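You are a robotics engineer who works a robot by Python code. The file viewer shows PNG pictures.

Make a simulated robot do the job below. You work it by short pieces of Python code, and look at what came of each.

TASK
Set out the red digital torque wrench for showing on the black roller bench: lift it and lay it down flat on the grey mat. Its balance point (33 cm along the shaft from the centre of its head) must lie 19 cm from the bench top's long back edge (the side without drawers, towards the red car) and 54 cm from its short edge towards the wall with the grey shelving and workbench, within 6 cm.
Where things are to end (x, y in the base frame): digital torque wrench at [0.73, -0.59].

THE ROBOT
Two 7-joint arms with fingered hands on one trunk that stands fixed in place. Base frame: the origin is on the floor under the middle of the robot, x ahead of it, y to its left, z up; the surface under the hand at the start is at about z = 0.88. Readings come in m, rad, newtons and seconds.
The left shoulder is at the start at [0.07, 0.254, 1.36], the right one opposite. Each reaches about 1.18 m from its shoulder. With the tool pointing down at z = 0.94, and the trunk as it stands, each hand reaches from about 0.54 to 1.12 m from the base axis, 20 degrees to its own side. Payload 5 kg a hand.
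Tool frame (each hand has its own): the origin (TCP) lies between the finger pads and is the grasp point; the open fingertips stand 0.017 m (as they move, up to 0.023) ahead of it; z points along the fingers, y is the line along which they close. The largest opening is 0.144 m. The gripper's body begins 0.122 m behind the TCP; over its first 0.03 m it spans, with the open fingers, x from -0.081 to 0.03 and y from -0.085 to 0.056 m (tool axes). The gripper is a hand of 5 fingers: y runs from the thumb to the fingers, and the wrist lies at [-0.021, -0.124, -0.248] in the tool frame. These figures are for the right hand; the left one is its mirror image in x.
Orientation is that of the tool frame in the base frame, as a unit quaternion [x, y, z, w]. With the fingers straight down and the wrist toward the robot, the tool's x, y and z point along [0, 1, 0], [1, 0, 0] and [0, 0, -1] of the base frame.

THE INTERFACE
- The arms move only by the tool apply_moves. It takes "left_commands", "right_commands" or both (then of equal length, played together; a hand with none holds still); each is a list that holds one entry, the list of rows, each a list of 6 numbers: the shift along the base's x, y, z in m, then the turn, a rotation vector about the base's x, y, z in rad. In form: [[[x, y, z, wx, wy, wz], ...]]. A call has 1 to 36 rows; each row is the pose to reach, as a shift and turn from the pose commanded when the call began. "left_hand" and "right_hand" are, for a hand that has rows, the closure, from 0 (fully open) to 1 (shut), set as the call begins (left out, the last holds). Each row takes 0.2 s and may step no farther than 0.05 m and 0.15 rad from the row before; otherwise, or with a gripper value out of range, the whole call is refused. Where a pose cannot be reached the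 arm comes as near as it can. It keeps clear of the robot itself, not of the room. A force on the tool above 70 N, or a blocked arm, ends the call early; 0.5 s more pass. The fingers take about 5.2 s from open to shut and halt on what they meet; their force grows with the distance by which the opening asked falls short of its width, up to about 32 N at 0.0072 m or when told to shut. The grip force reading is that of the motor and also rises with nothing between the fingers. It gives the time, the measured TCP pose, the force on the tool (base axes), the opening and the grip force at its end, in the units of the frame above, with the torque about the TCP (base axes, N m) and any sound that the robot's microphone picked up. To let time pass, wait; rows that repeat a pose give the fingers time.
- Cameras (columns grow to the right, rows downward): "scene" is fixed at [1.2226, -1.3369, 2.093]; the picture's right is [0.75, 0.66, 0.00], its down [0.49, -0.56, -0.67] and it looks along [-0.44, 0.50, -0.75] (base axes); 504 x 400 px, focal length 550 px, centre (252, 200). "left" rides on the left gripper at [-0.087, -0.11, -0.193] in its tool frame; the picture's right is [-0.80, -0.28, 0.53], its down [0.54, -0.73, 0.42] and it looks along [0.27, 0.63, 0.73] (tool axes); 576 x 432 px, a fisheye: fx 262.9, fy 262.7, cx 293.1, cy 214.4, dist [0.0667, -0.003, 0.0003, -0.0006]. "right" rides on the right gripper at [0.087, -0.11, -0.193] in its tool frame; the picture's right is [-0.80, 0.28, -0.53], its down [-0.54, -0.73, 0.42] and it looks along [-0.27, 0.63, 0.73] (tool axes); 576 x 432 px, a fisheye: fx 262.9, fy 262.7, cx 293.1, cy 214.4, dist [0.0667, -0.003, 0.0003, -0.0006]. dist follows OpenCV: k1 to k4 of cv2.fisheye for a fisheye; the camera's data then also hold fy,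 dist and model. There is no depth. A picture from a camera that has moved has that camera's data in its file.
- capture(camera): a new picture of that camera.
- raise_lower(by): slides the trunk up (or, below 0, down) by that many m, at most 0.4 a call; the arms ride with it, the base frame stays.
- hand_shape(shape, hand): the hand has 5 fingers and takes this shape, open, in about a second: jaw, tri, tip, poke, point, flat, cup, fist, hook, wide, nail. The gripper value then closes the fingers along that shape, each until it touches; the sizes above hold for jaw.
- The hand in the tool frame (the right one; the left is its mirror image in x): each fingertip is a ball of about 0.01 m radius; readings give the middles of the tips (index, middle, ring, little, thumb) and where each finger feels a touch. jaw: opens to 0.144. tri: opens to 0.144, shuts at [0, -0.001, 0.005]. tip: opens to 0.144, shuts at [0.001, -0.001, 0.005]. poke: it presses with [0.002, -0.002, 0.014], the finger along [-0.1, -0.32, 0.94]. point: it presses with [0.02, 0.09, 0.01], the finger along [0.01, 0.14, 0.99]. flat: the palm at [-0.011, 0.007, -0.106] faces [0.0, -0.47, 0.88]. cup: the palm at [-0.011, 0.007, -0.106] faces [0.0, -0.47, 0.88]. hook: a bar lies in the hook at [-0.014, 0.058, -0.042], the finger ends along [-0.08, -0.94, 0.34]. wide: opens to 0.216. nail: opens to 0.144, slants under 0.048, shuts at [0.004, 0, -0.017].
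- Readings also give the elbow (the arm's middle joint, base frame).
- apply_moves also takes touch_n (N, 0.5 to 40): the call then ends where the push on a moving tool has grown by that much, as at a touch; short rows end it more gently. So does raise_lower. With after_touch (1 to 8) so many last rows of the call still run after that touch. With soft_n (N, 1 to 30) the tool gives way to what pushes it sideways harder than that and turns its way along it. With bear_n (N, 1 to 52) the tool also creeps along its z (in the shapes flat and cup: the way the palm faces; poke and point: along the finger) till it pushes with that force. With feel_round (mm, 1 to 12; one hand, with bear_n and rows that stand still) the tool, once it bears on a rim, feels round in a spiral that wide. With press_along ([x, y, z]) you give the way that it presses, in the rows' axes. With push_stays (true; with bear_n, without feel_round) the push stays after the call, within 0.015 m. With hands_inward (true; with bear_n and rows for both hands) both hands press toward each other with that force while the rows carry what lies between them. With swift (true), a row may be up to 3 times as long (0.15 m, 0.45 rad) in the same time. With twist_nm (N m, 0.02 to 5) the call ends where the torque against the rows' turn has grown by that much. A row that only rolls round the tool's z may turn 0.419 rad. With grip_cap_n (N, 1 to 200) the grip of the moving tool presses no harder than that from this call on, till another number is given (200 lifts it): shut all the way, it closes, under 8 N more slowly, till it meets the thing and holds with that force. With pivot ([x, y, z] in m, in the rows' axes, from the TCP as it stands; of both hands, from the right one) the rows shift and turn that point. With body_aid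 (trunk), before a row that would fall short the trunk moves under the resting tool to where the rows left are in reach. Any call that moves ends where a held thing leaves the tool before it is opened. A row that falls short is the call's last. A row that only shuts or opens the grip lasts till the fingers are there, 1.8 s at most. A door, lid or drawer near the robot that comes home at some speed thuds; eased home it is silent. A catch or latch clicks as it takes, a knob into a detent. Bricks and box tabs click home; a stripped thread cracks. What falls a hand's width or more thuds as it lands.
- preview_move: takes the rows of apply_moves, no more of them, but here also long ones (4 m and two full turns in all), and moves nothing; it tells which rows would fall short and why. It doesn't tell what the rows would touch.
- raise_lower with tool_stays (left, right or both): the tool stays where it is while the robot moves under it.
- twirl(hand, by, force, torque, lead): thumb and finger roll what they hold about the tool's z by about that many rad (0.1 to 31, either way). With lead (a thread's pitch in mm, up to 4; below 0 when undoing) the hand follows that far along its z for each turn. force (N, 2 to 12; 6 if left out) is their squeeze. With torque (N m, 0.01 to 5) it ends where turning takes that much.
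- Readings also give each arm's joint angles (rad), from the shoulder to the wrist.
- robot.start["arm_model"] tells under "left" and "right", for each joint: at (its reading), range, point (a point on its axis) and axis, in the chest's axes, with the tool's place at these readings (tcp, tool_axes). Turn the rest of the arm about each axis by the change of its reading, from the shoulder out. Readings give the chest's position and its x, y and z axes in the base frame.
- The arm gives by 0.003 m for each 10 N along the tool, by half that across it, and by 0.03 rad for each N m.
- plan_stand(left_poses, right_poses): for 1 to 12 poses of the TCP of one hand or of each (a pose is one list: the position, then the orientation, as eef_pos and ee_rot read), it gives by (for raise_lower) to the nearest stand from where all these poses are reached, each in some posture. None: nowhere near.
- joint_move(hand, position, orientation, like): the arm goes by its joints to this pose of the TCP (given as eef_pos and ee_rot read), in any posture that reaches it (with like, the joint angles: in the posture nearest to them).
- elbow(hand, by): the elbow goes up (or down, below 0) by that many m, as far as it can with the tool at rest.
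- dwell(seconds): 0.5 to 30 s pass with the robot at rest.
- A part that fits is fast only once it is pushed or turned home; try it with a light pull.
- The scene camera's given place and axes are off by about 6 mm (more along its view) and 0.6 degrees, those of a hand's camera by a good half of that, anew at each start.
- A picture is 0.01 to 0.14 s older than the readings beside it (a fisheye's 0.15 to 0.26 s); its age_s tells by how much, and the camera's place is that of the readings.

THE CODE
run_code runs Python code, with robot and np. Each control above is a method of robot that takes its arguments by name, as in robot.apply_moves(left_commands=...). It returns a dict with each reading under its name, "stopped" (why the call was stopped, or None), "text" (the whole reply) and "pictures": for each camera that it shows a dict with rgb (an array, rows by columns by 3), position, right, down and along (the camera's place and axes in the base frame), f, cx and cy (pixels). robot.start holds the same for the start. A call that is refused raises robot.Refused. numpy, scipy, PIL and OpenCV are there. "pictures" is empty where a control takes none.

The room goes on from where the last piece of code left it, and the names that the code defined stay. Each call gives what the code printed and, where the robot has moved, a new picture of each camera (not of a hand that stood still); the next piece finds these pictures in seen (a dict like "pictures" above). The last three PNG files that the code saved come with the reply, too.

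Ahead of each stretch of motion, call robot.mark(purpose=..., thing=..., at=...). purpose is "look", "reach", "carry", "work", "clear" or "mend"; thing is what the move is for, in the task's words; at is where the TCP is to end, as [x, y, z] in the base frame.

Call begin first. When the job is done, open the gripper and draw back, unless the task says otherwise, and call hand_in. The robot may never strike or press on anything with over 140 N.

Request:
begin()

```text
The code runs in /workdir/runs/start0.
time_s: 0.0
left_eef_pos: [0.802, -0.0657, 1.1423]
left_ee_rot: [0.707, 0.707, 0.0, -0.001]
left_ft_force: [-0.8, 0.2, -0.6]
left_ft_torque: [0.03, -0.01, -0.02]
left_opening: 0.1432
left_grip_force: 0.1
left_shape: jaw
left_fingertips: [[-0.0082, 0.0812, 0.0054], [0.0158, 0.0817, 0.0067], [0.0383, 0.0839, 0.0002], [0.0605, 0.0798, -0.026], [-0.0002, -0.0835, 0.0027]]
left_joint angles: [0.881, -0.145, -0.506, 1.621, -0.01, -1.894, 0.524]
left_elbow: [0.4438, 0.1684, 1.0902]
right_eef_pos: [0.4568, -0.5013, 1.1029]
right_ee_rot: [0.708, 0.707, -0.001, -0.001]
right_ft_force: [0.5, 0.8, 0.1]
right_ft_torque: [0.02, -0.02, 0.01]
right_opening: 0.1436
right_grip_force: 0.1
right_shape: jaw
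right_fingertips: [[0.0086, 0.0811, 0.0045], [-0.0162, 0.0821, 0.0055], [-0.0395, 0.0832, 0.0005], [-0.0612, 0.0795, -0.0257], [-0.0006, -0.0828, 0.0028]]
right_joint angles: [-0.482, 0.974, 0.813, 2.459, 1.119, -1.527, 0.393]
right_elbow: [-0.0209, -0.6538, 1.136]
trunk travel left (down, up): [-0.457, 0.483]
chest position: [0.0052, -0.0042, 1.3592]
chest axes: [[1.0, 0.0, -0.0042], [0.0, 1.0, 0.0029], [0.0042, -0.0029, 1.0]]
at 0 s; pictures: scene, right, left
```

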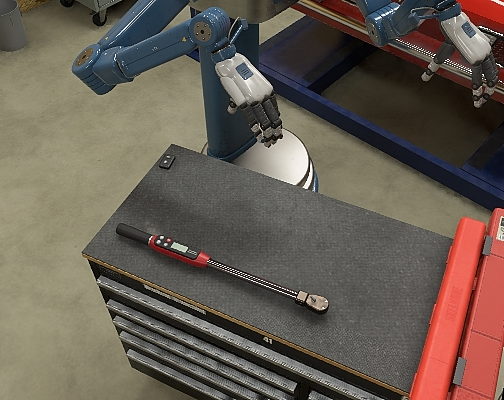

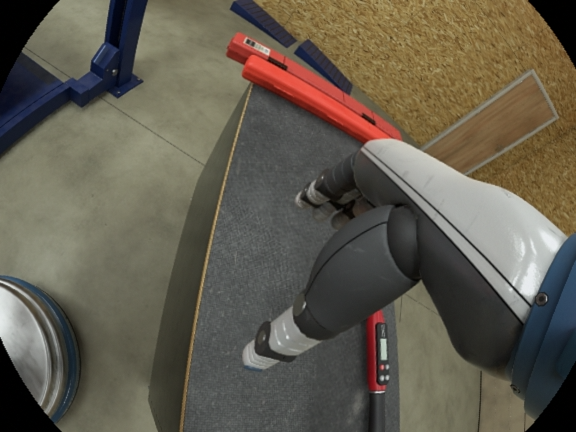

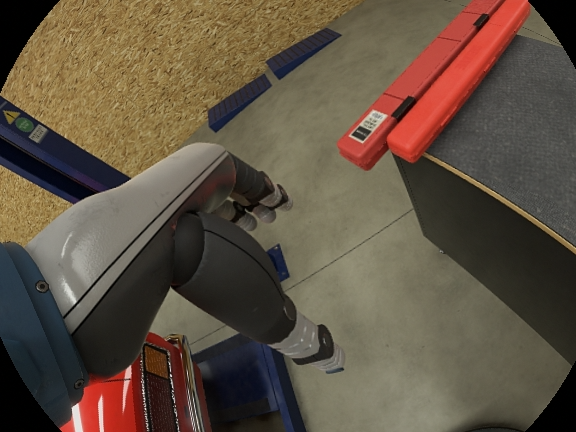

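```python
import numpy as np, cv2
from PIL import Image
S=robot.start
print(S.keys())
for k,p in S['pictures'].items():
    print(k,{a:b for a,b in p.items() if a!='rgb'})
print(S['arm_model'])
p=S['pictures']['scene']
Image.fromarray(p['rgb']).resize((1512,1200),Image.LANCZOS).save('s.png')
Image.fromarray(S['pictures']['right']['rgb']).resize((1440,1080),Image.LANCZOS).save('r.png')
```

```text
dict_keys(['stopped', 'text', 'time_s', 'left_eef_pos', 'left_ee_rot', 'left_ft_force', 'left_ft_torque', 'left_opening', 'left_grip_force', 'left_shape', 'left_fingertips', 'left_joint angles', 'left_elbow', 'right_eef_pos', 'right_ee_rot', 'right_ft_force', 'right_ft_torque', 'right_opening', 'right_grip_force', 'right_shape', 'right_fingertips', 'right_joint angles', 'right_elbow', 'trunk travel left (down, up)', 'chest position', 'chest axes', 'pictures', 'arm_model'])
scene {'position': array([ 1.2226, -1.3369,  2.093 ]), 'right': array([0.7481, 0.6636, 0.    ]), 'down': array([ 0.4948, -0.5577, -0.6664]), 'along': array([-0.4423,  0.4985, -0.7456]), 'f': 549.5, 'cx': 252.0, 'cy': 200.0, 'age_s': 0.049}
right {'position': array([ 0.3481, -0.4141,  1.2963]), 'right': array([ 0.2833, -0.7971,  0.5332]), 'down': array([-0.7268, -0.5413, -0.4228]), 'along': array([ 0.6256, -0.2678, -0.7327]), 'f': 262.9, 'cx': 293.1, 'cy': 214.4, 'fy': 262.7, 'dist': array([ 0.0667, -0.003 ,  0.0003, -0.0006]), 'model': 'fisheye', 'age_s': 0.21}
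left {'position': array([ 0.6943, -0.1525,  1.3344]), 'right': array([-0.2838, -0.7957, -0.5351]), 'down': array([-0.7263,  0.5428, -0.4218]), 'along': array([ 0.626,  0.269, -0.732]), 'f': 262.9, 'cx': 293.1, 'cy': 214.4, 'fy': 262.7, 'dist': array([ 0.0667, -0.003 ,  0.0003, -0.0006]), 'model': 'fisheye', 'age_s': 0.187}
{'left': {'at': [0.88052, -0.14469, -0.50684, 1.62141, -0.01082, -1.89316, 0.52325], 'range': [[-1.15192, 2.96706], [-0.40143, 2.56563], [-2.56563, 2.56563], [0.03491, 2.51327], [-2.86234, 2.86234], [-2.00713, 2.00713], [-3.00197, 3.00197]], 'point': [[0.0643, 0.1756, 0.0002], [0.0643, 0.2576, 0.0], [0.1718, 0.2372, -0.088], [0.4402, 0.1725, -0.2678], [0.5316, 0.1015, -0.1844], [0.6668, -0.0366, 0.0368], [0.7002, -0.0368, -0.0069]], 'axis': [[0.0, -1.0, 0.0029], [0.6335, 0.0022, 0.7738], [-0.7657, 0.1459, 0.6264], [-0.405, -0.866, -0.2933], [-0.4603, 0.4703, -0.753], [-0.3965, -0.8678, -0.2996], [-0.6076, 0.0034, 0.7942]], 'slides': [False, False, False, False, False, False, False], 'tcp': [0.7929, -0.059, -0.2104], 'tool_axes': [[-0.0004, 1.0, -0.0046], [1.0, 0.0004, 0.0073], [0.0073, -0.0046, -1.0]]}, 'right': {'at': [-0.48171, 0.9732, 0.81385, 2.4583, 1.11928, -1.52681, 0.39235], 'range': [[-1.15192, 2.96706], [-0.40143, 2.56563], [-2.56563, 2.56563], [0.03491, 2.51327], [-2.86234, 2.86234], [-2.00713, 2.00713], [-3.00197, 3.00197]], 'point': [[0.0642, -0.1678, 0.0012], [0.0642, -0.2498, 0.0014], [0.0279, -0.3661, -0.0684], [-0.0256, -0.6517, -0.2236], [0.0979, -0.6281, -0.1562], [0.3211, -0.5152, -0.0022], [0.3545, -0.5154, -0.0459]], 'axis': [[0.0, -1.0, 0.0029], [-0.8881, 0.0013, 0.4596], [-0.2586, -0.8282, -0.4973], [-0.3848, -0.3839, 0.8394], [0.7599, 0.3844, 0.5241], [0.3035, -0.9229, 0.2368], [0.6076, -0.004, -0.7942]], 'slides': [False, False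, False, False, False, False, False], 'tcp': [0.4472, -0.4951, -0.2496], 'tool_axes': [[0.0001, 1.0, -0.0049], [1.0, -0.0001, 0.0073], [0.0073, -0.0049, -1.0]]}}
at 0 s; pictures: s.png, r.png
```

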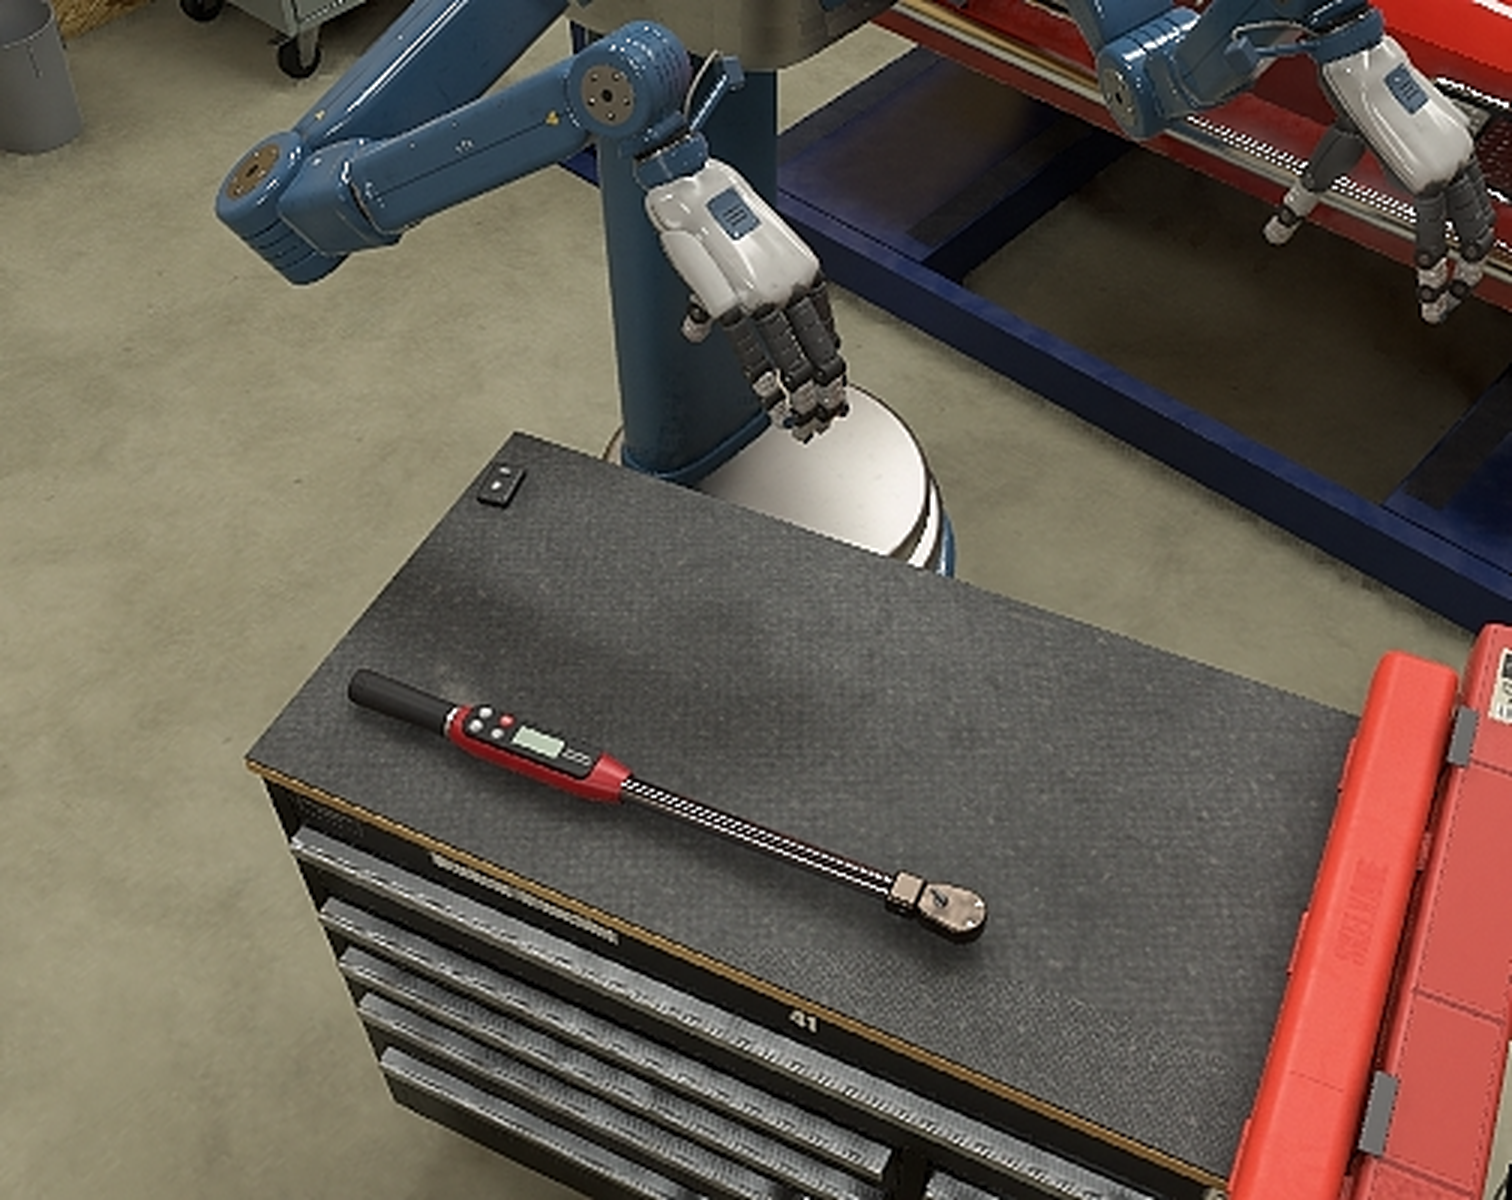

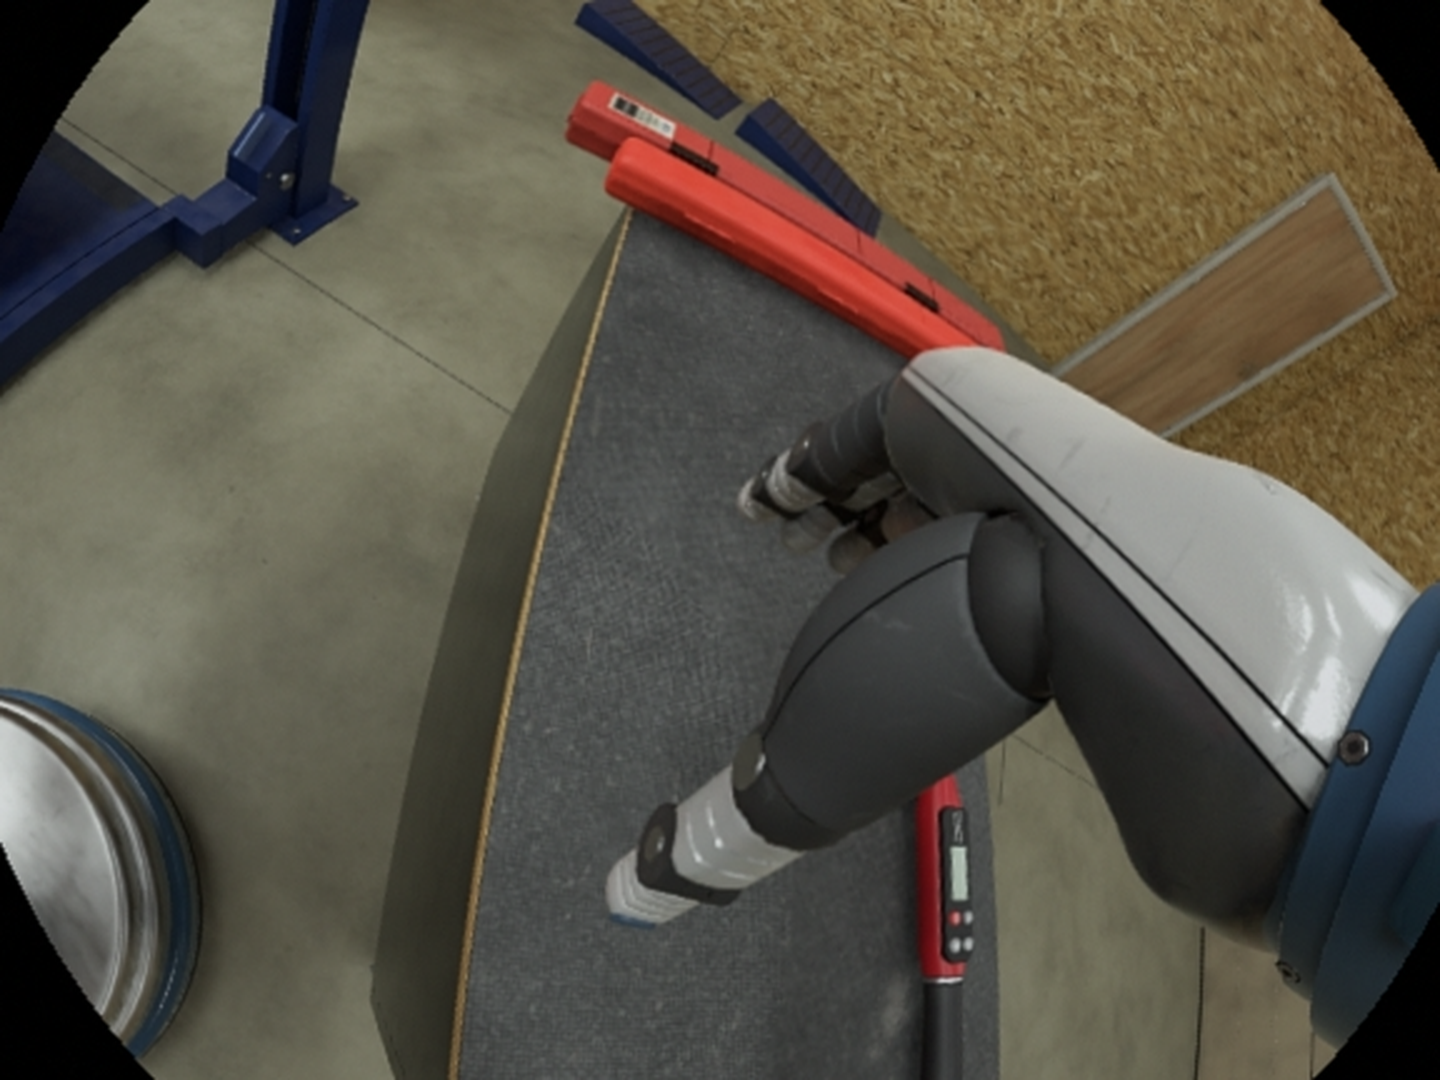

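```python
def ray(p,u,v):
    if p.get('model')=='fisheye':
        K=np.array([[p['f'],0,p['cx']],[0,p['fy'],p['cy']],[0,0,1.]])
        x,y=cv2.fisheye.undistortPoints(np.array([[[u,v]]],float),K,np.array(p['dist'],float))[0,0]
    else:
        x=(u-p['cx'])/p['f'];y=(v-p['cy'])/p['f']
    d=x*np.array(p['right'])+y*np.array(p['down'])+np.array(p['along'])
    return np.array(p['position']),d/np.linalg.norm(d)
def onz(p,u,v,z):
    o,d=ray(p,u,v);return o+d*(z-o[2])/d[2]
def proj(p,P):
    P=np.array(P,float)-p['position'];c=np.array([P@p['right'],P@p['down'],P@p['along']])
    if p.get('model')=='fisheye':
        r=np.hypot(c[0],c[1]);th=np.arctan2(r,c[2]);k=p['dist']
        td=th*(1+k[0]*th**2+k[1]*th**4+k[2]*th**6+k[3]*th**8)
        return np.array([p['cx']+p['f']*td*c[0]/r,p['cy']+p['fy']*td*c[1]/r])
    return np.array([p['cx']+p['f']*c[0]/c[2],p['cy']+p['f']*c[1]/c[2]])
def tri(rs):
    A=np.zeros((3,3));b=np.zeros(3)
    for o,d in rs:
        M=np.eye(3)-np.outer(d,d);A+=M;b+=M@o
    P=np.linalg.solve(A,b)
    return P,[np.linalg.norm(np.cross(P-o,d)) for o,d in rs]
np.set_printoptions(precision=4,suppress=True)
ps=S['pictures']['scene'];pr=S['pictures']['right'];pl=S['pictures']['left']
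def crop(p,x0,y0,x1,y1,s,name):
    im=Image.fromarray(p['rgb']).crop((x0,y0,x1,y1)).resize(((x1-x0)*s,(y1-y0)*s),Image.BICUBIC);im.save(name)
crop(ps,105,210,235,290,10,'a.png')
crop(ps,220,255,350,335,10,'b.png')
crop(pr,340,300,420,432,9,'c.png')
s=lambda u,v:((u+.5)/3-.5,(v+.5)/3-.5)
r_=lambda u,v:((u+.5)/2.5-.5,(v+.5)/2.5-.5)
for n,a,b in [('redbtn',(507,720),(956,918)),('lcd',(538,742),(960,873)),('ring',(452,718),(944,981))]:
    print(n,tri([ray(ps,*s(*a)),ray(pr,*r_(*b))]))
for z in (0.88,):
    for n,a in [('backcorner',(516,432)),('frontcorner',(246,757)),('back2',(1358,716)),('front2',(1228,1183))]:
        print(n,onz(ps,*s(*a),z))
    for a in [(634,210),(560,480),(510,700),(462,1070)]:
        print('r back',onz(pr,*r_(*a),z))
    for a in [(428,153),(574,231)]:
        print('l back',onz(pl,*a,z))
for n,a,z in [('head',(955,905),0.915),('neck',(625,785),0.9),('end',(355,688),0.9),('shaft',(890,886),0.9)]:
    print(n,onz(ps,*s(*a),z))
```

```text
redbtn (array([ 0.4633, -0.82  ,  0.9419]), [np.float64(0.005026946585679576), np.float64(0.005026946585679712)])
lcd (array([ 0.4999, -0.8183,  0.9402]), [np.float64(0.005597002601777002), np.float64(0.005597002601776703)])
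ring (array([ 0.4153, -0.8418,  0.9235]), [np.float64(0.00242965582890836), np.float64(0.002429655828908258)])
backcorner [ 0.1437 -0.5154  0.88  ]
frontcorner [ 0.2815 -0.9769  0.88  ]
back2 [ 1.0158 -0.2626  0.88  ]
front2 [ 1.156  -0.7294  0.88  ]
r back [ 1.0288 -0.3067  0.88  ]
r back [ 0.6524 -0.4167  0.88  ]
r back [ 0.4829 -0.4642  0.88  ]
r back [ 0.265  -0.5309  0.88  ]
l back [ 1.0149 -0.3081  0.88  ]
l back [ 0.7257 -0.4153  0.88  ]
head [ 0.8683 -0.6921  0.915 ]
neck [ 0.5723 -0.7795  0.9   ]
end [ 0.3079 -0.8674  0.9   ]
shaft [ 0.8118 -0.7055  0.9   ]
at 0 s; pictures: a.png, b.png, c.png
```

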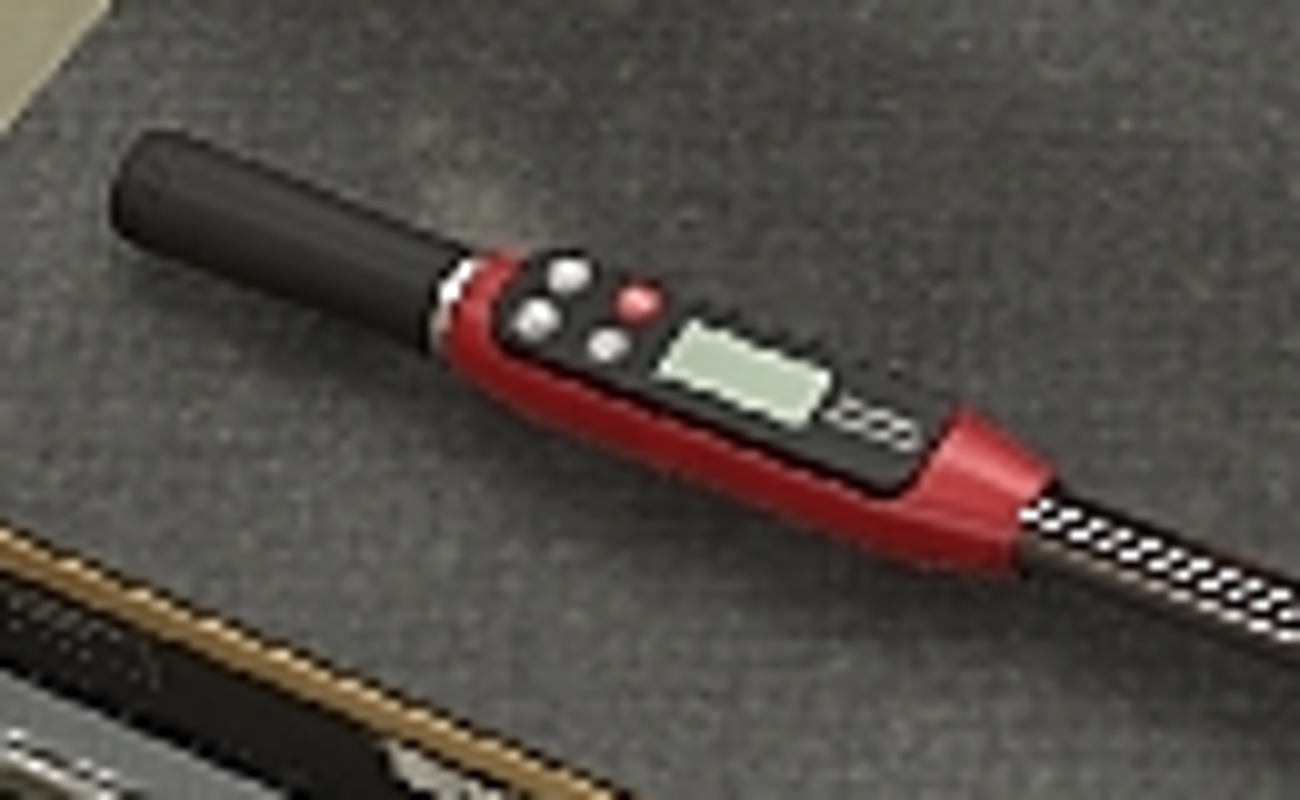

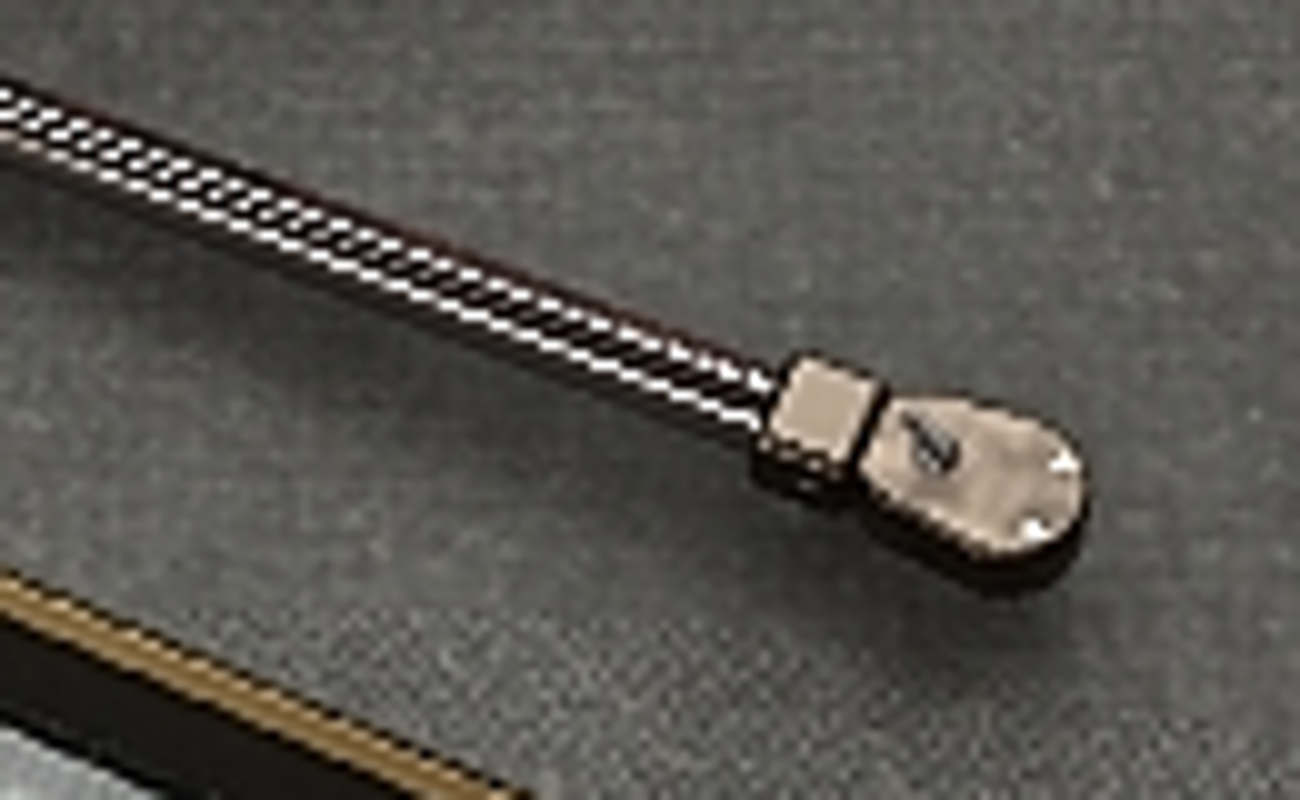

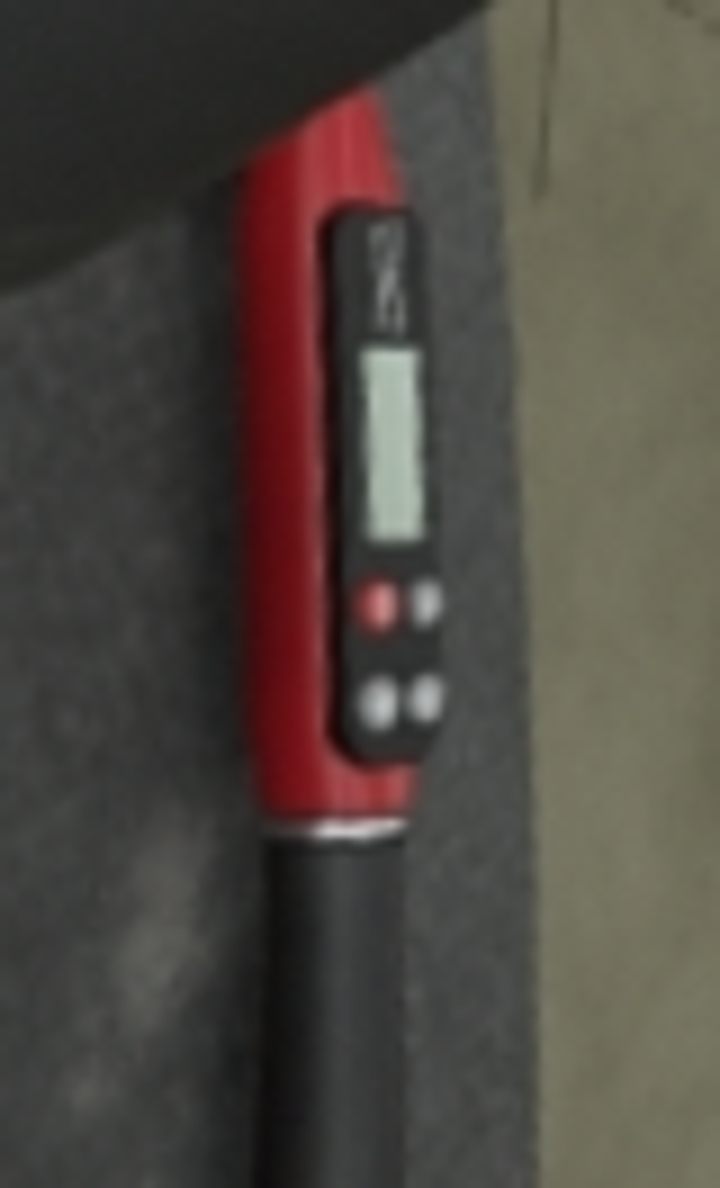

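```python
def line(Ps):
    Ps=np.array(Ps)[:,:2];c=Ps.mean(0);d=np.linalg.svd(Ps-c)[2][0];d*=np.sign(d[0]);n=np.array([-d[1],d[0]])
    return np.degrees(np.arctan2(d[1],d[0])), c[1]+d[1]/d[0]*(0.6-c[0])
for z in (0.88,0.89,0.9,0.91,0.92,0.93):
    print(z,'back s',np.array(line([onz(ps,*s(*a),z) for a in [(516,432),(1358,716)]])),
     'r',np.array(line([onz(pr,*r_(*a),z) for a in [(634,210),(560,480),(510,700),(462,1070)]])),
     'l',np.array(line([onz(pl,*a,z) for a in [(428,153),(574,231)]])),
     'front s',np.array(line([onz(ps,*s(*a),z) for a in [(246,757),(1228,1183)]])),
     'r',np.array(line([onz(pr,*r_(*a),z) for a in [(985,760),(996,900),(1000,1070)]])))
from scipy.spatial.transform import Rotation as Rot
from PIL import ImageDraw
def tips(R,h):
    return np.array(R[h+'_eef_pos'])+Rot.from_quat(R[h+'_ee_rot']).apply(np.array(R[h+'_fingertips']))
def show(p,pts,box,sc,name):
    x0,y0,x1,y1=box
    im=Image.fromarray(p['rgb']).crop(box).resize(((x1-x0)*sc,(y1-y0)*sc),Image.BICUBIC);d=ImageDraw.Draw(im)
    for P in pts:
        u,v=(proj(p,P)-[x0,y0]+.5)*sc
        d.ellipse((u-4,v-4,u+4,v+4),outline=(0,255,0),width=2)
    im.save(name)
show(ps,tips(S,'right'),(210,80,310,160),10,'a.png')
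show(ps,tips(S,'left'),(404,40,504,120),10,'b.png')
show(pr,tips(S,'right'),(200,140,420,400),4,'c.png')
```

```text
0.88 back s [16.1699 -0.3831] r [16.3043 -0.4318] l [20.3484 -0.4619] front s [15.7984 -0.8868] r [16.6599 -0.923 ]
0.89 back s [16.1699 -0.3925] r [16.3043 -0.4296] l [20.3484 -0.4559] front s [15.7984 -0.8919] r [16.6599 -0.909 ]
0.9 back s [16.1699 -0.4019] r [16.3043 -0.4274] l [20.3484 -0.4499] front s [15.7984 -0.8971] r [16.6599 -0.8949]
0.91 back s [16.1699 -0.4112] r [16.3043 -0.4252] l [20.3484 -0.4438] front s [15.7984 -0.9022] r [16.6599 -0.8809]
0.92 back s [16.1699 -0.4206] r [16.3043 -0.423 ] l [20.3484 -0.4378] front s [15.7984 -0.9074] r [16.6599 -0.8669]
0.93 back s [16.1699 -0.4299] r [16.3043 -0.4208] l [20.3484 -0.4317] front s [15.7984 -0.9126] r [16.6599 -0.8528]
at 0 s; pictures: a.png, b.png, c.png
```

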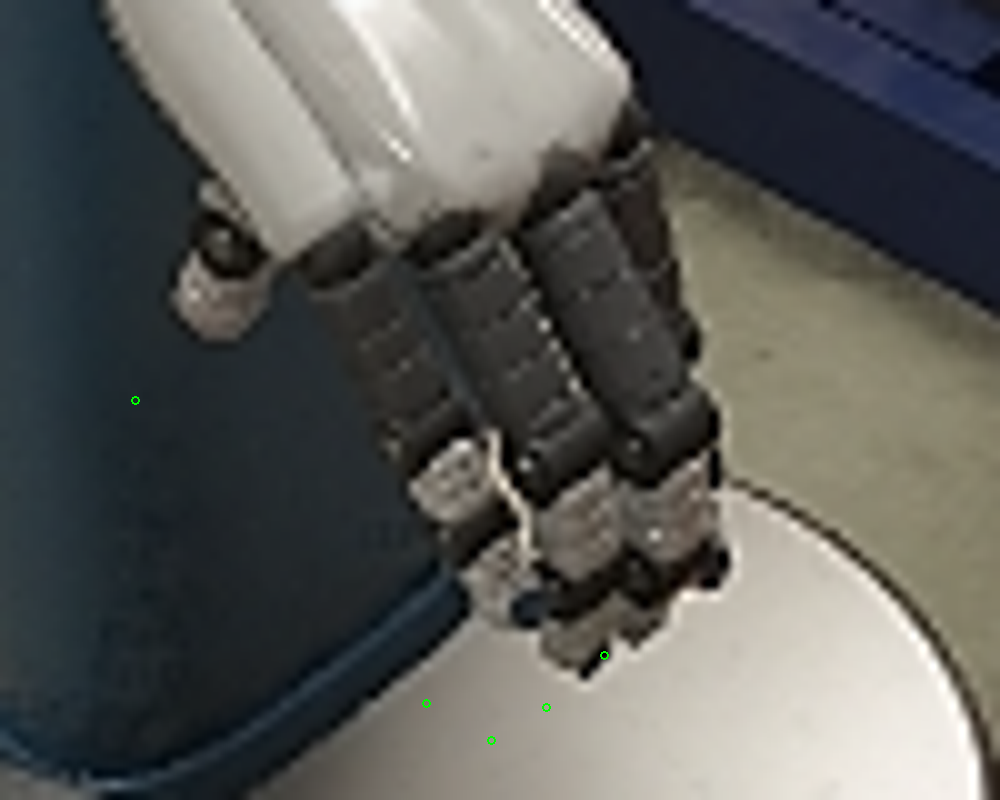

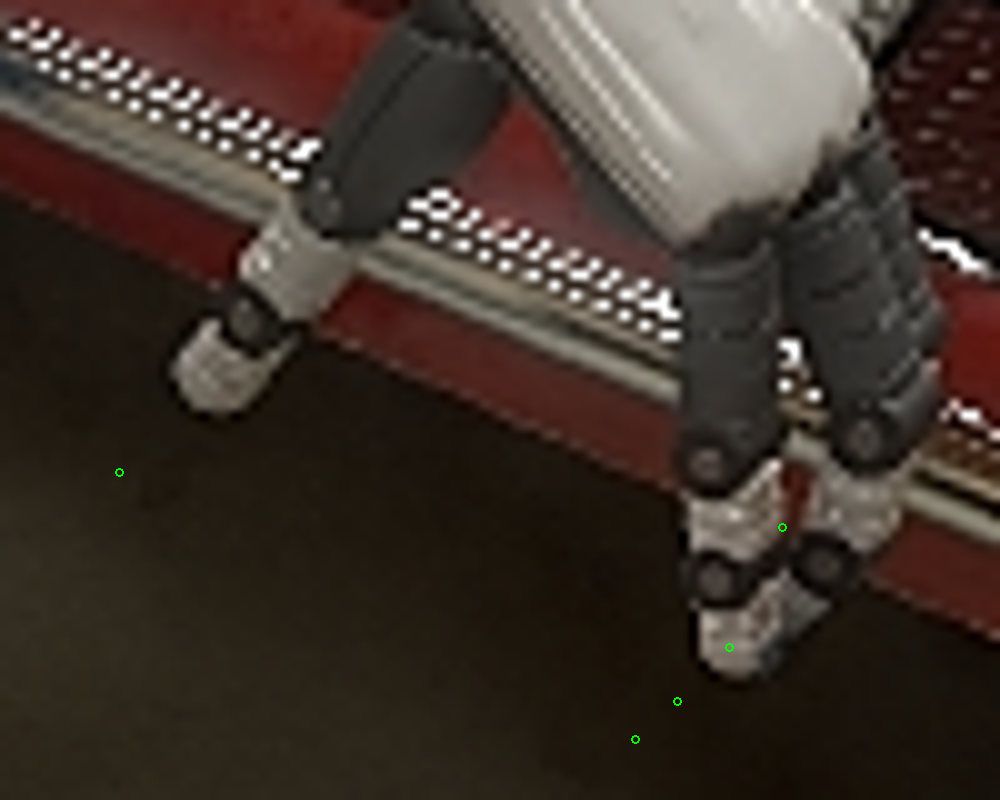

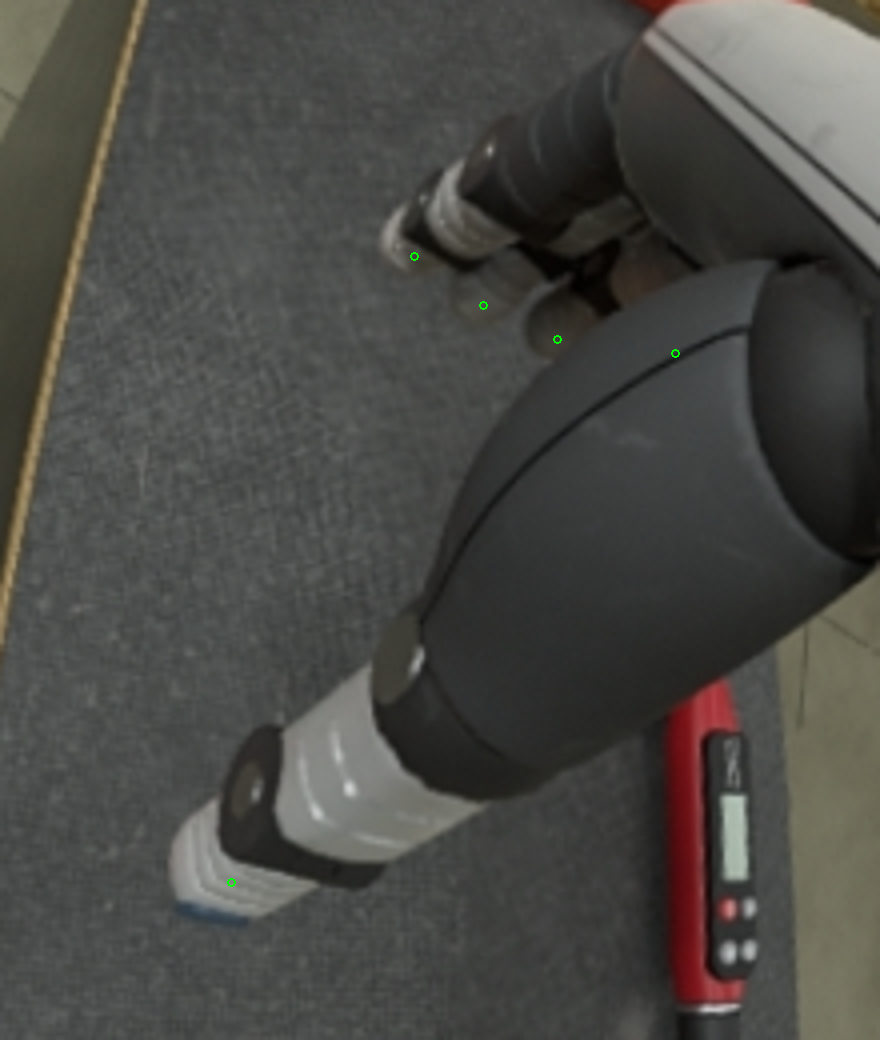

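```python
from scipy.optimize import least_squares
def adj(p,x):
    # x: rot (cam axes), shift (cam axes)
    M=np.array([p['right'],p['down'],p['along']]).T
    U,_,V=np.linalg.svd(M);M=U@V
    M2=M@Rot.from_rotvec(x[:3]).as_matrix()
    q=dict(p);q['right'],q['down'],q['along']=M2.T;q['position']=np.array(p['position'])+M@x[3:6];return q
cp=lambda u,v,x0,y0,sc:(u/sc+x0-.5,v/sc+y0-.5)
TR=tips(S,'right');TL=tips(S,'left')
obs_s=[(TR[4],cp(222,293,210,80,10)),(TR[3],cp(510,592,210,80,10)),(TR[2],cp(578,632,210,80,10)),(TL[4],cp(220,366,404,40,10)),(TL[0],cp(738,636,404,40,10))]
obs_r=[(TR[0],cp(410,244,200,140,4)),(TR[1],cp(482,293,200,140,4)),(TR[2],cp(556,327,200,140,4)),(TR[4],cp(222,870,200,140,4))]
pairs=[(cp(640,301,105,210,10),cp(378,604,340,300,9)),(cp(568,274,105,210,10),cp(379,704,340,300,9)),(cp(536,318,105,210,10),cp(427,699,340,300,9)),(cp(607,345,105,210,10),cp(426,602,340,300,9)),(cp(745,374,105,210,10),cp(393,445,340,300,9))]
def res(x):
    a=adj(ps,x[:6]);b=adj(pr,x[6:12]);z,th,db,df=x[12:16]
    n=np.array([-np.sin(th),np.cos(th),0])
    r=list(x[:3]/0.014)+list(x[3:6]/[.006,.006,.01])+list(x[6:9]/0.006)+list(x[9:12]/.0035)+[(z-0.88)/0.015]
    for P,uv in obs_s:r+=list((proj(a,P)-uv)/0.8)
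    for P,uv in obs_r:r+=list((proj(b,P)-uv)/1.5)
    for u,v in pairs:
        o1,d1=ray(a,*u);o2,d2=ray(b,*v);c=np.cross(d1,d2);r.append((o1-o2)@c/np.linalg.norm(c)/0.002)
    for u in [(516,432),(1358,716)]:r.append((onz(a,*s(*u),z)@n-db)/.002)
    for u in [(636,210),(564,480),(514,700),(462,1070)]:r.append((onz(b,*r_(*u),z)@n-db)/.003)
    for u in [(246,757),(1228,1183)]:r.append((onz(a,*s(*u),z)@n-df)/.002)
    for u in [(985,760),(996,900),(1000,1070)]:r.append((onz(b,*r_(*u),z)@n-df)/.003)
    return r
sol=least_squares(res,np.r_[np.zeros(12),0.88,0.28,-0.58,-1.05]);X=sol.x
print(X,sol.cost,np.sqrt(np.diag(np.linalg.inv(sol.jac.T@sol.jac))));print(np.array(res(X)))
a=adj(ps,X[:6]);b=adj(pr,X[6:12]);zm=X[12]
for u,v in pairs:print(tri([ray(a,*u),ray(b,*v)]))
C=onz(a,*s(516,432),zm);F=onz(a,*s(246,757),zm);print('corners',C,F)
e=np.array([np.cos(X[13]),np.sin(X[13]),0]);n=np.array([-e[1],e[0],0])
print('goal',C+0.54*e-0.19*n)
for nm,u,z in [('head',cp(1015,482,220,255,10),zm+.045),('neck',cp(1035,525,105,210,10),zm+.025),('end',cp(135,185,105,210,10),zm+.022),('ring',cp(455,310,105,210,10),zm+.024),('shaft',cp(765,420,220,255,10),zm+.03)]:
    print(nm,onz(a,*u,z))
print('ring',tri([ray(a,*cp(455,310,105,210,10)),ray(b,*cp(335,825,340,300,9))]))
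```

```text
[-0.0163 -0.0145 -0.0026 -0.001   0.0043 -0.0007 -0.0007 -0.0002 -0.0044
  0.0009  0.003   0.0004  0.8801  0.2891 -0.5882 -1.0592] 4.536348239492149 [0.0036 0.0035 0.0027 0.0053 0.0053 0.005  0.0042 0.0047 0.0041 0.0014
 0.0014 0.0018 0.0024 0.0039 0.0024 0.003 ]
[-1.1675 -1.0333 -0.1876 -0.161   0.7246 -0.0716 -0.1215 -0.0409 -0.7385
  0.2665  0.851   0.1191  0.0039 -0.1526  0.075   0.1953  0.5007 -0.1327
  0.2488 -0.1372 -0.4012  0.1546 -0.512   0.2631  0.2173 -0.2948  0.21
 -0.2775  0.317   0.2884 -0.219   0.185   0.0459 -0.1122  0.0678 -0.1207
 -0.6069  0.9908 -0.5251 -0.5971  0.2688  0.2777  0.4113 -0.6433  0.6544
 -0.1209 -0.1855]
(array([ 0.465 , -0.8491,  0.9215]), [np.float64(0.00018500173268150887), np.float64(0.00018500173268134624)])
(array([ 0.4434, -0.8557,  0.9208]), [np.float64(4.592614938171178e-05), np.float64(4.592614938172422e-05)])
(array([ 0.4482, -0.8714,  0.9213]), [np.float64(0.00011223639041824854), np.float64(0.00011223639041820283)])
(array([ 0.4695, -0.865 ,  0.922 ]), [np.float64(6.77604755035726e-05), np.float64(6.77604755035534e-05)])
(array([ 0.5025, -0.8466,  0.9206]), [np.float64(0.0001206981107994214), np.float64(0.00012069811079941999)])
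corners [ 0.1601 -0.5674  0.8801] [ 0.294  -1.0167  0.8801]
goal [ 0.7318 -0.5955  0.8801]
head [ 0.8829 -0.7326  0.9251]
neck [ 0.585  -0.8225  0.9051]
end [ 0.3191 -0.9071  0.9021]
ring [ 0.4186 -0.8772  0.9041]
shaft [ 0.8221 -0.7521  0.9101]
ring (array([ 0.417 , -0.8747,  0.899 ]), [np.float64(0.0016891664525826816), np.float64(0.0016891664525826935)])
at 0 s; pictures: none, as the robot has not moved
```

```python
def ortho(p,O,e,n,u0,u1,v0,v1,z,res,name=None,grid=0.05):
    us=np.arange(u0,u1,res);vs=np.arange(v1,v0,-res)
    U,V=np.meshgrid(us,vs);P=O[None,None]+U[...,None]*e+V[...,None]*n;P[...,2]=z
    D=P-p['position'];x=D@p['right'];y=D@p['down'];w=D@p['along']
    if p.get('model')=='fisheye':
        r=np.hypot(x,y);th=np.arctan2(r,w);k=p['dist'];td=th*(1+k[0]*th**2+k[1]*th**4+k[2]*th**6+k[3]*th**8)
        mx=p['cx']+p['f']*td*x/r;my=p['cy']+p['fy']*td*y/r
    else: mx=p['cx']+p['f']*x/w;my=p['cy']+p['f']*y/w
    im=Image.fromarray(cv2.remap(p['rgb'],mx.astype('f4'),my.astype('f4'),cv2.INTER_CUBIC));d=ImageDraw.Draw(im)
    for u in np.arange(np.ceil(u0/grid)*grid,u1,grid):
        X_=(u-u0)/res;d.text((X_+2,2),'%.2f'%u,fill=(255,255,0))
        for v in np.arange(np.ceil(v0/grid)*grid,v1,grid):
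            Y_=(v1-v)/res;d.ellipse((X_-1,Y_-1,X_+1,Y_+1),fill=(0,255,0));d.text((2,Y_),'%.2f'%v,fill=(255,255,0))
    if name: im.save(name)
    return im
ortho(a,C,e,n,-0.05,1.1,-0.55,0.1,0.885,0.0008,'a.png')
ortho(a,C,e,n,0.02,0.72,-0.45,-0.29,0.902,0.0005,'b.png',0.02)
ortho(b,C,e,n,-0.05,1.1,-0.55,0.1,0.885,0.0008,'c.png')
for z in (0.91,0.92,0.93):
    H=onz(a,*cp(1015,482,220,255,10),z);print(z,H,(H-C)@e,(H-C)@n)
```

```text
0.91 [ 0.8785 -0.7247  0.91  ] 0.6437017984495149 -0.3556834909768994
0.92 [ 0.8814 -0.73    0.92  ] 0.6450229159038186 -0.36151634049567144
0.93 [ 0.8843 -0.7352  0.93  ] 0.6463440333581224 -0.36734919001444394
at 0 s; pictures: a.png, b.png, c.png
```

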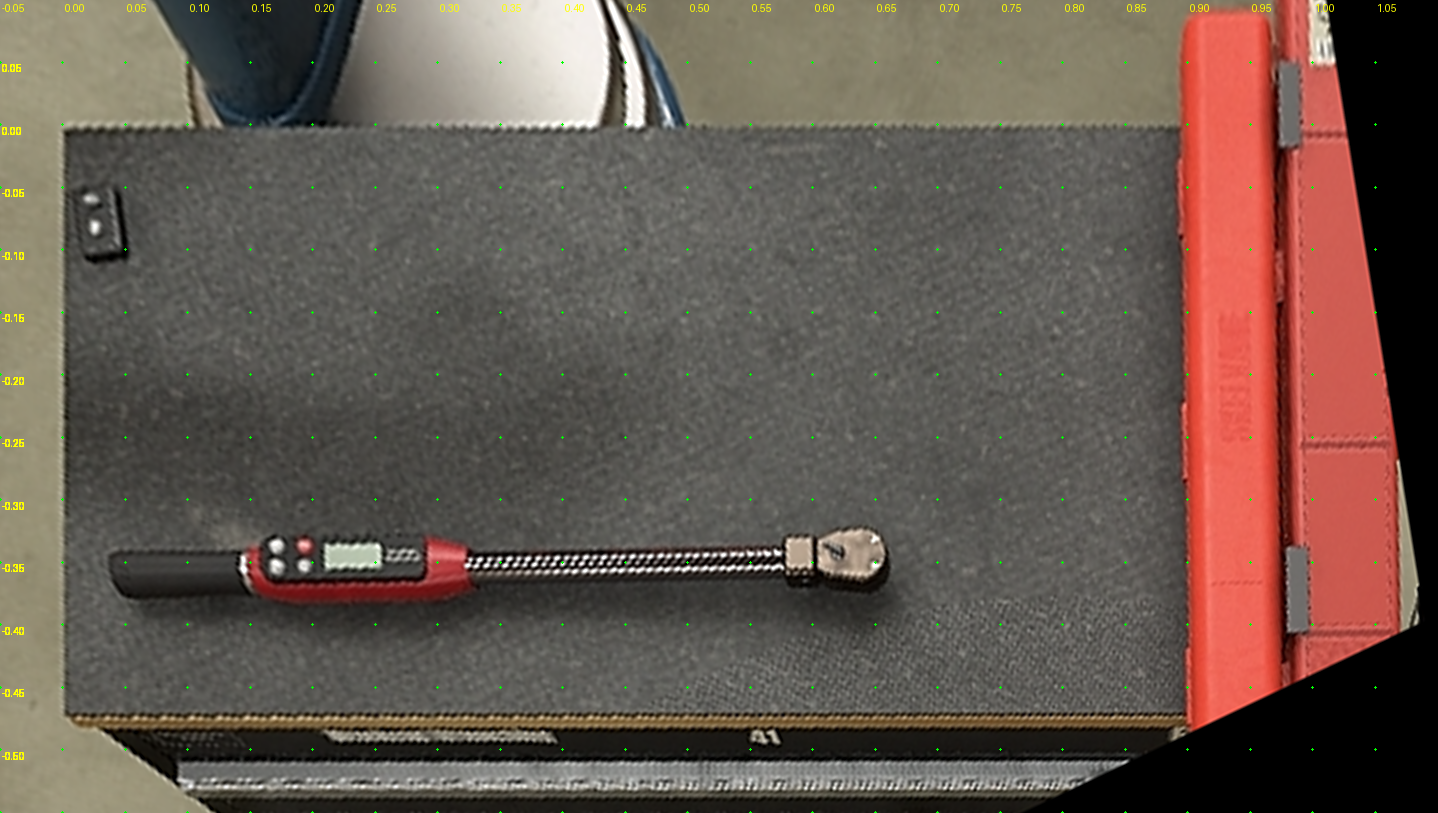

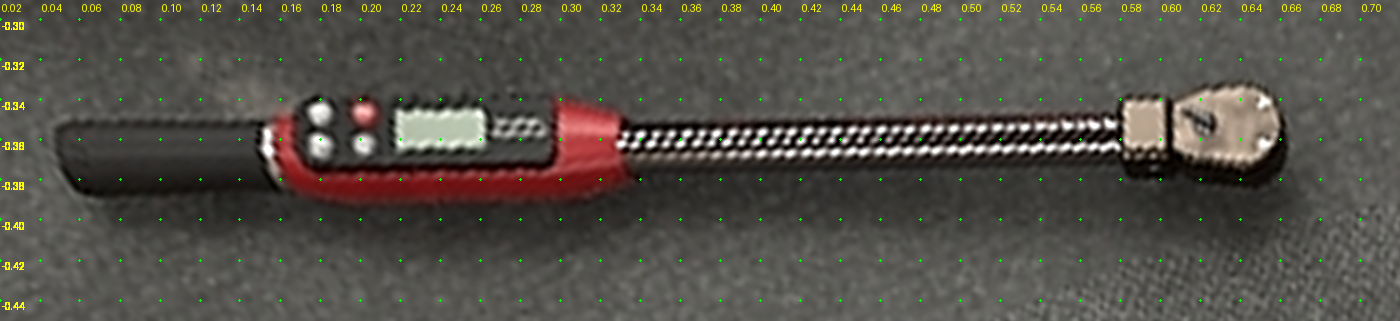

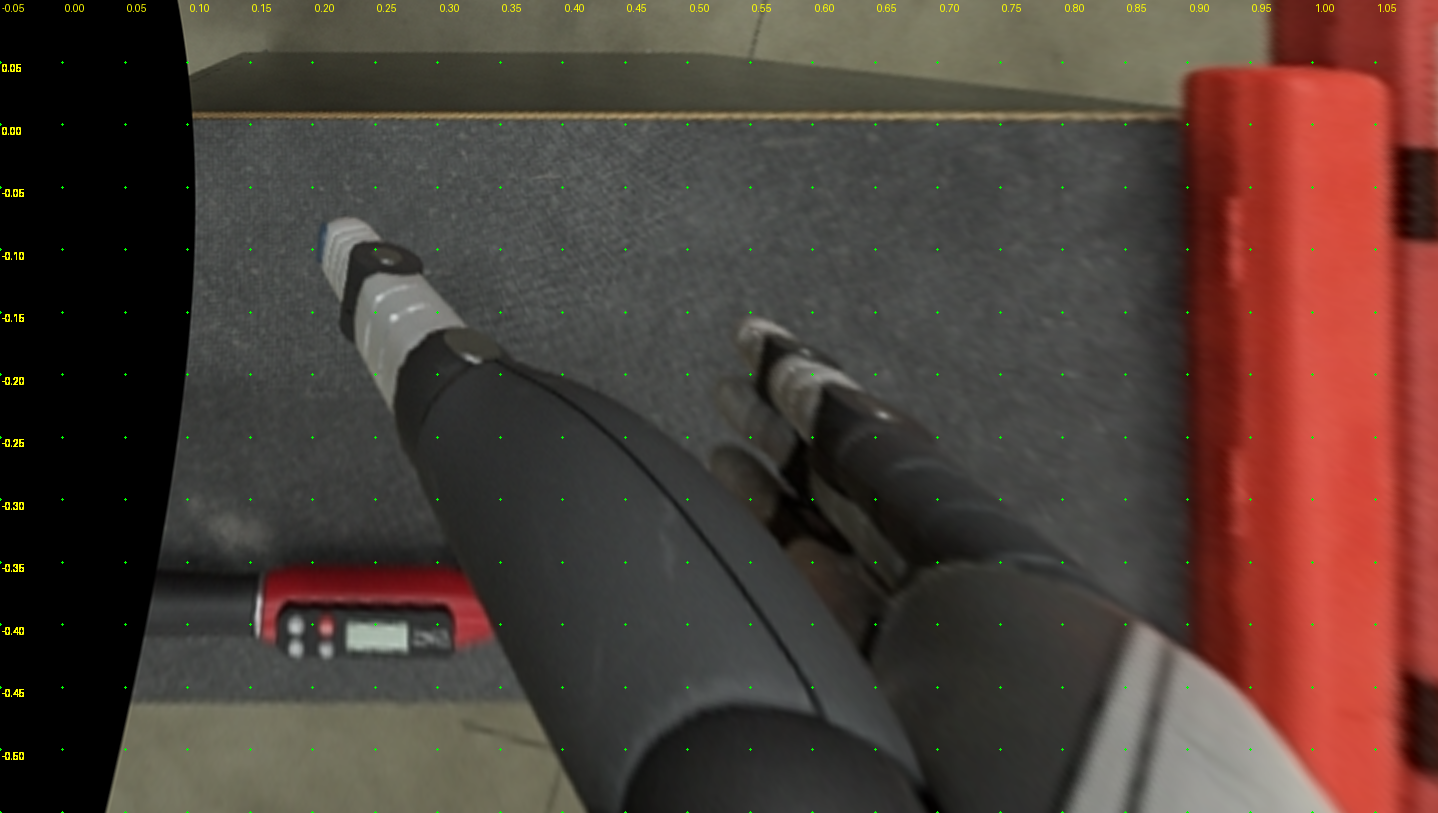

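```python
def B(u,v,z): P=C+u*e+v*n;P[2]=z;return P
R0=Rot.from_matrix(np.array([[0,1,0],[1,0,0],[0,0,-1.]]).T)
Ryaw=lambda d:Rot.from_euler('z',d,degrees=True)*R0
G=B(0.308,-0.365,0.905);T=B(0.522,-0.192,0.905)
print(G,T)
p0=np.array(S['right_eef_pos']);r0=Rot.from_quat(S['right_ee_rot'])
row=lambda P,R:list(np.r_[P-p0,(R*r0.inv()).as_rotvec()])
up=np.array([0,0,1.])
print(robot.preview_move(right_commands=[[row(G+.08*up,Ryaw(-73)),row(G,Ryaw(-73)),row(G+.07*up,Ryaw(-73)),row(T+.07*up,Ryaw(-55)),row(T,Ryaw(-55)),row(T+.15*up,Ryaw(-55))]])['text'])
```

```text
[ 0.5594 -0.8294  0.905 ] [ 0.7152 -0.6026  0.905 ]
every row is in reach
right fingertips at the last pose, as now bent (base frame): [[0.768, -0.663, 1.052], [0.748, -0.678, 1.051], [0.729, -0.692, 1.057], [0.71, -0.702, 1.083], [0.666, -0.534, 1.053]]
at 0 s; pictures: scene
```

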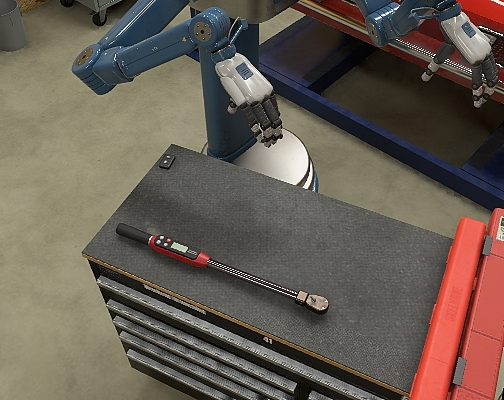

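```python
cmd={'p':p0.copy(),'r':r0}
def play(poses,**kw):
    rows=[[float(v) for v in np.r_[P-cmd['p'],(R*cmd['r'].inv()).as_rotvec()]] for P,R in poses]
    out=robot.apply_moves(right_commands=[rows],**kw)
    if out['stopped']: cmd['p']=np.array(out['right_eef_pos']);cmd['r']=Rot.from_quat(out['right_ee_rot'])
    else: cmd['p'],cmd['r']=poses[-1][0].copy(),poses[-1][1]
    print('\n'.join(l for l in out['text'].split('\n') if not l.startswith('left')))
    return out
ease=lambda t:t*t*(3-2*t)
def path(P,R,N,ctrl=()):
    pts=[cmd['p']]+list(ctrl)+[P];rv=(R*cmd['r'].inv()).as_rotvec();o=[]
    for i in range(1,N+1):
        t=ease(i/N);q=[np.array(x,float) for x in pts]
        while len(q)>1:q=[(1-t)*x+t*y for x,y in zip(q,q[1:])]
        o.append((q[0],Rot.from_rotvec(rv*t)*cmd['r']))
    return o
robot.mark(purpose='reach',thing='red digital torque wrench',at=[float(v) for v in G])
o1=play(path(G+.07*up,Ryaw(-73),16,[G+.17*up+0.08*n]),right_hand=0.38)
```

```text
time_s: 4.3
right_eef_pos: [0.5583, -0.8307, 0.9762]
right_ee_rot: [0.989, 0.148, 0.001, 0.002]
right_ft_force: [-0.2, 0.2, 0.1]
right_ft_torque: [0.02, 0.0, 0.01]
right_opening: 0.0898
right_grip_force: 0.2
right_shape: jaw
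right_fingertips: [[0.0074, 0.0548, 0.0056], [-0.0155, 0.0548, 0.0061], [-0.0389, 0.0551, 0.0005], [-0.0608, 0.0593, -0.0176], [0.0002, -0.0564, 0.0048]]
right_joint angles: [-0.168, 1.101, 0.34, 1.728, 0.513, -1.55, 1.206]
right_elbow: [0.0689, -0.6778, 1.156]
right joints allow a turn about the tool's z of: [1.92, -3.84]
trunk travel left (down, up): [-0.457, 0.483]
chest position: [0.0065, -0.0041, 1.358]
chest axes: [[1.0, 0.0, -0.0047], [0.0, 1.0, 0.0036], [0.0047, -0.0036, 1.0]]
at 4 s; pictures: scene, right
```

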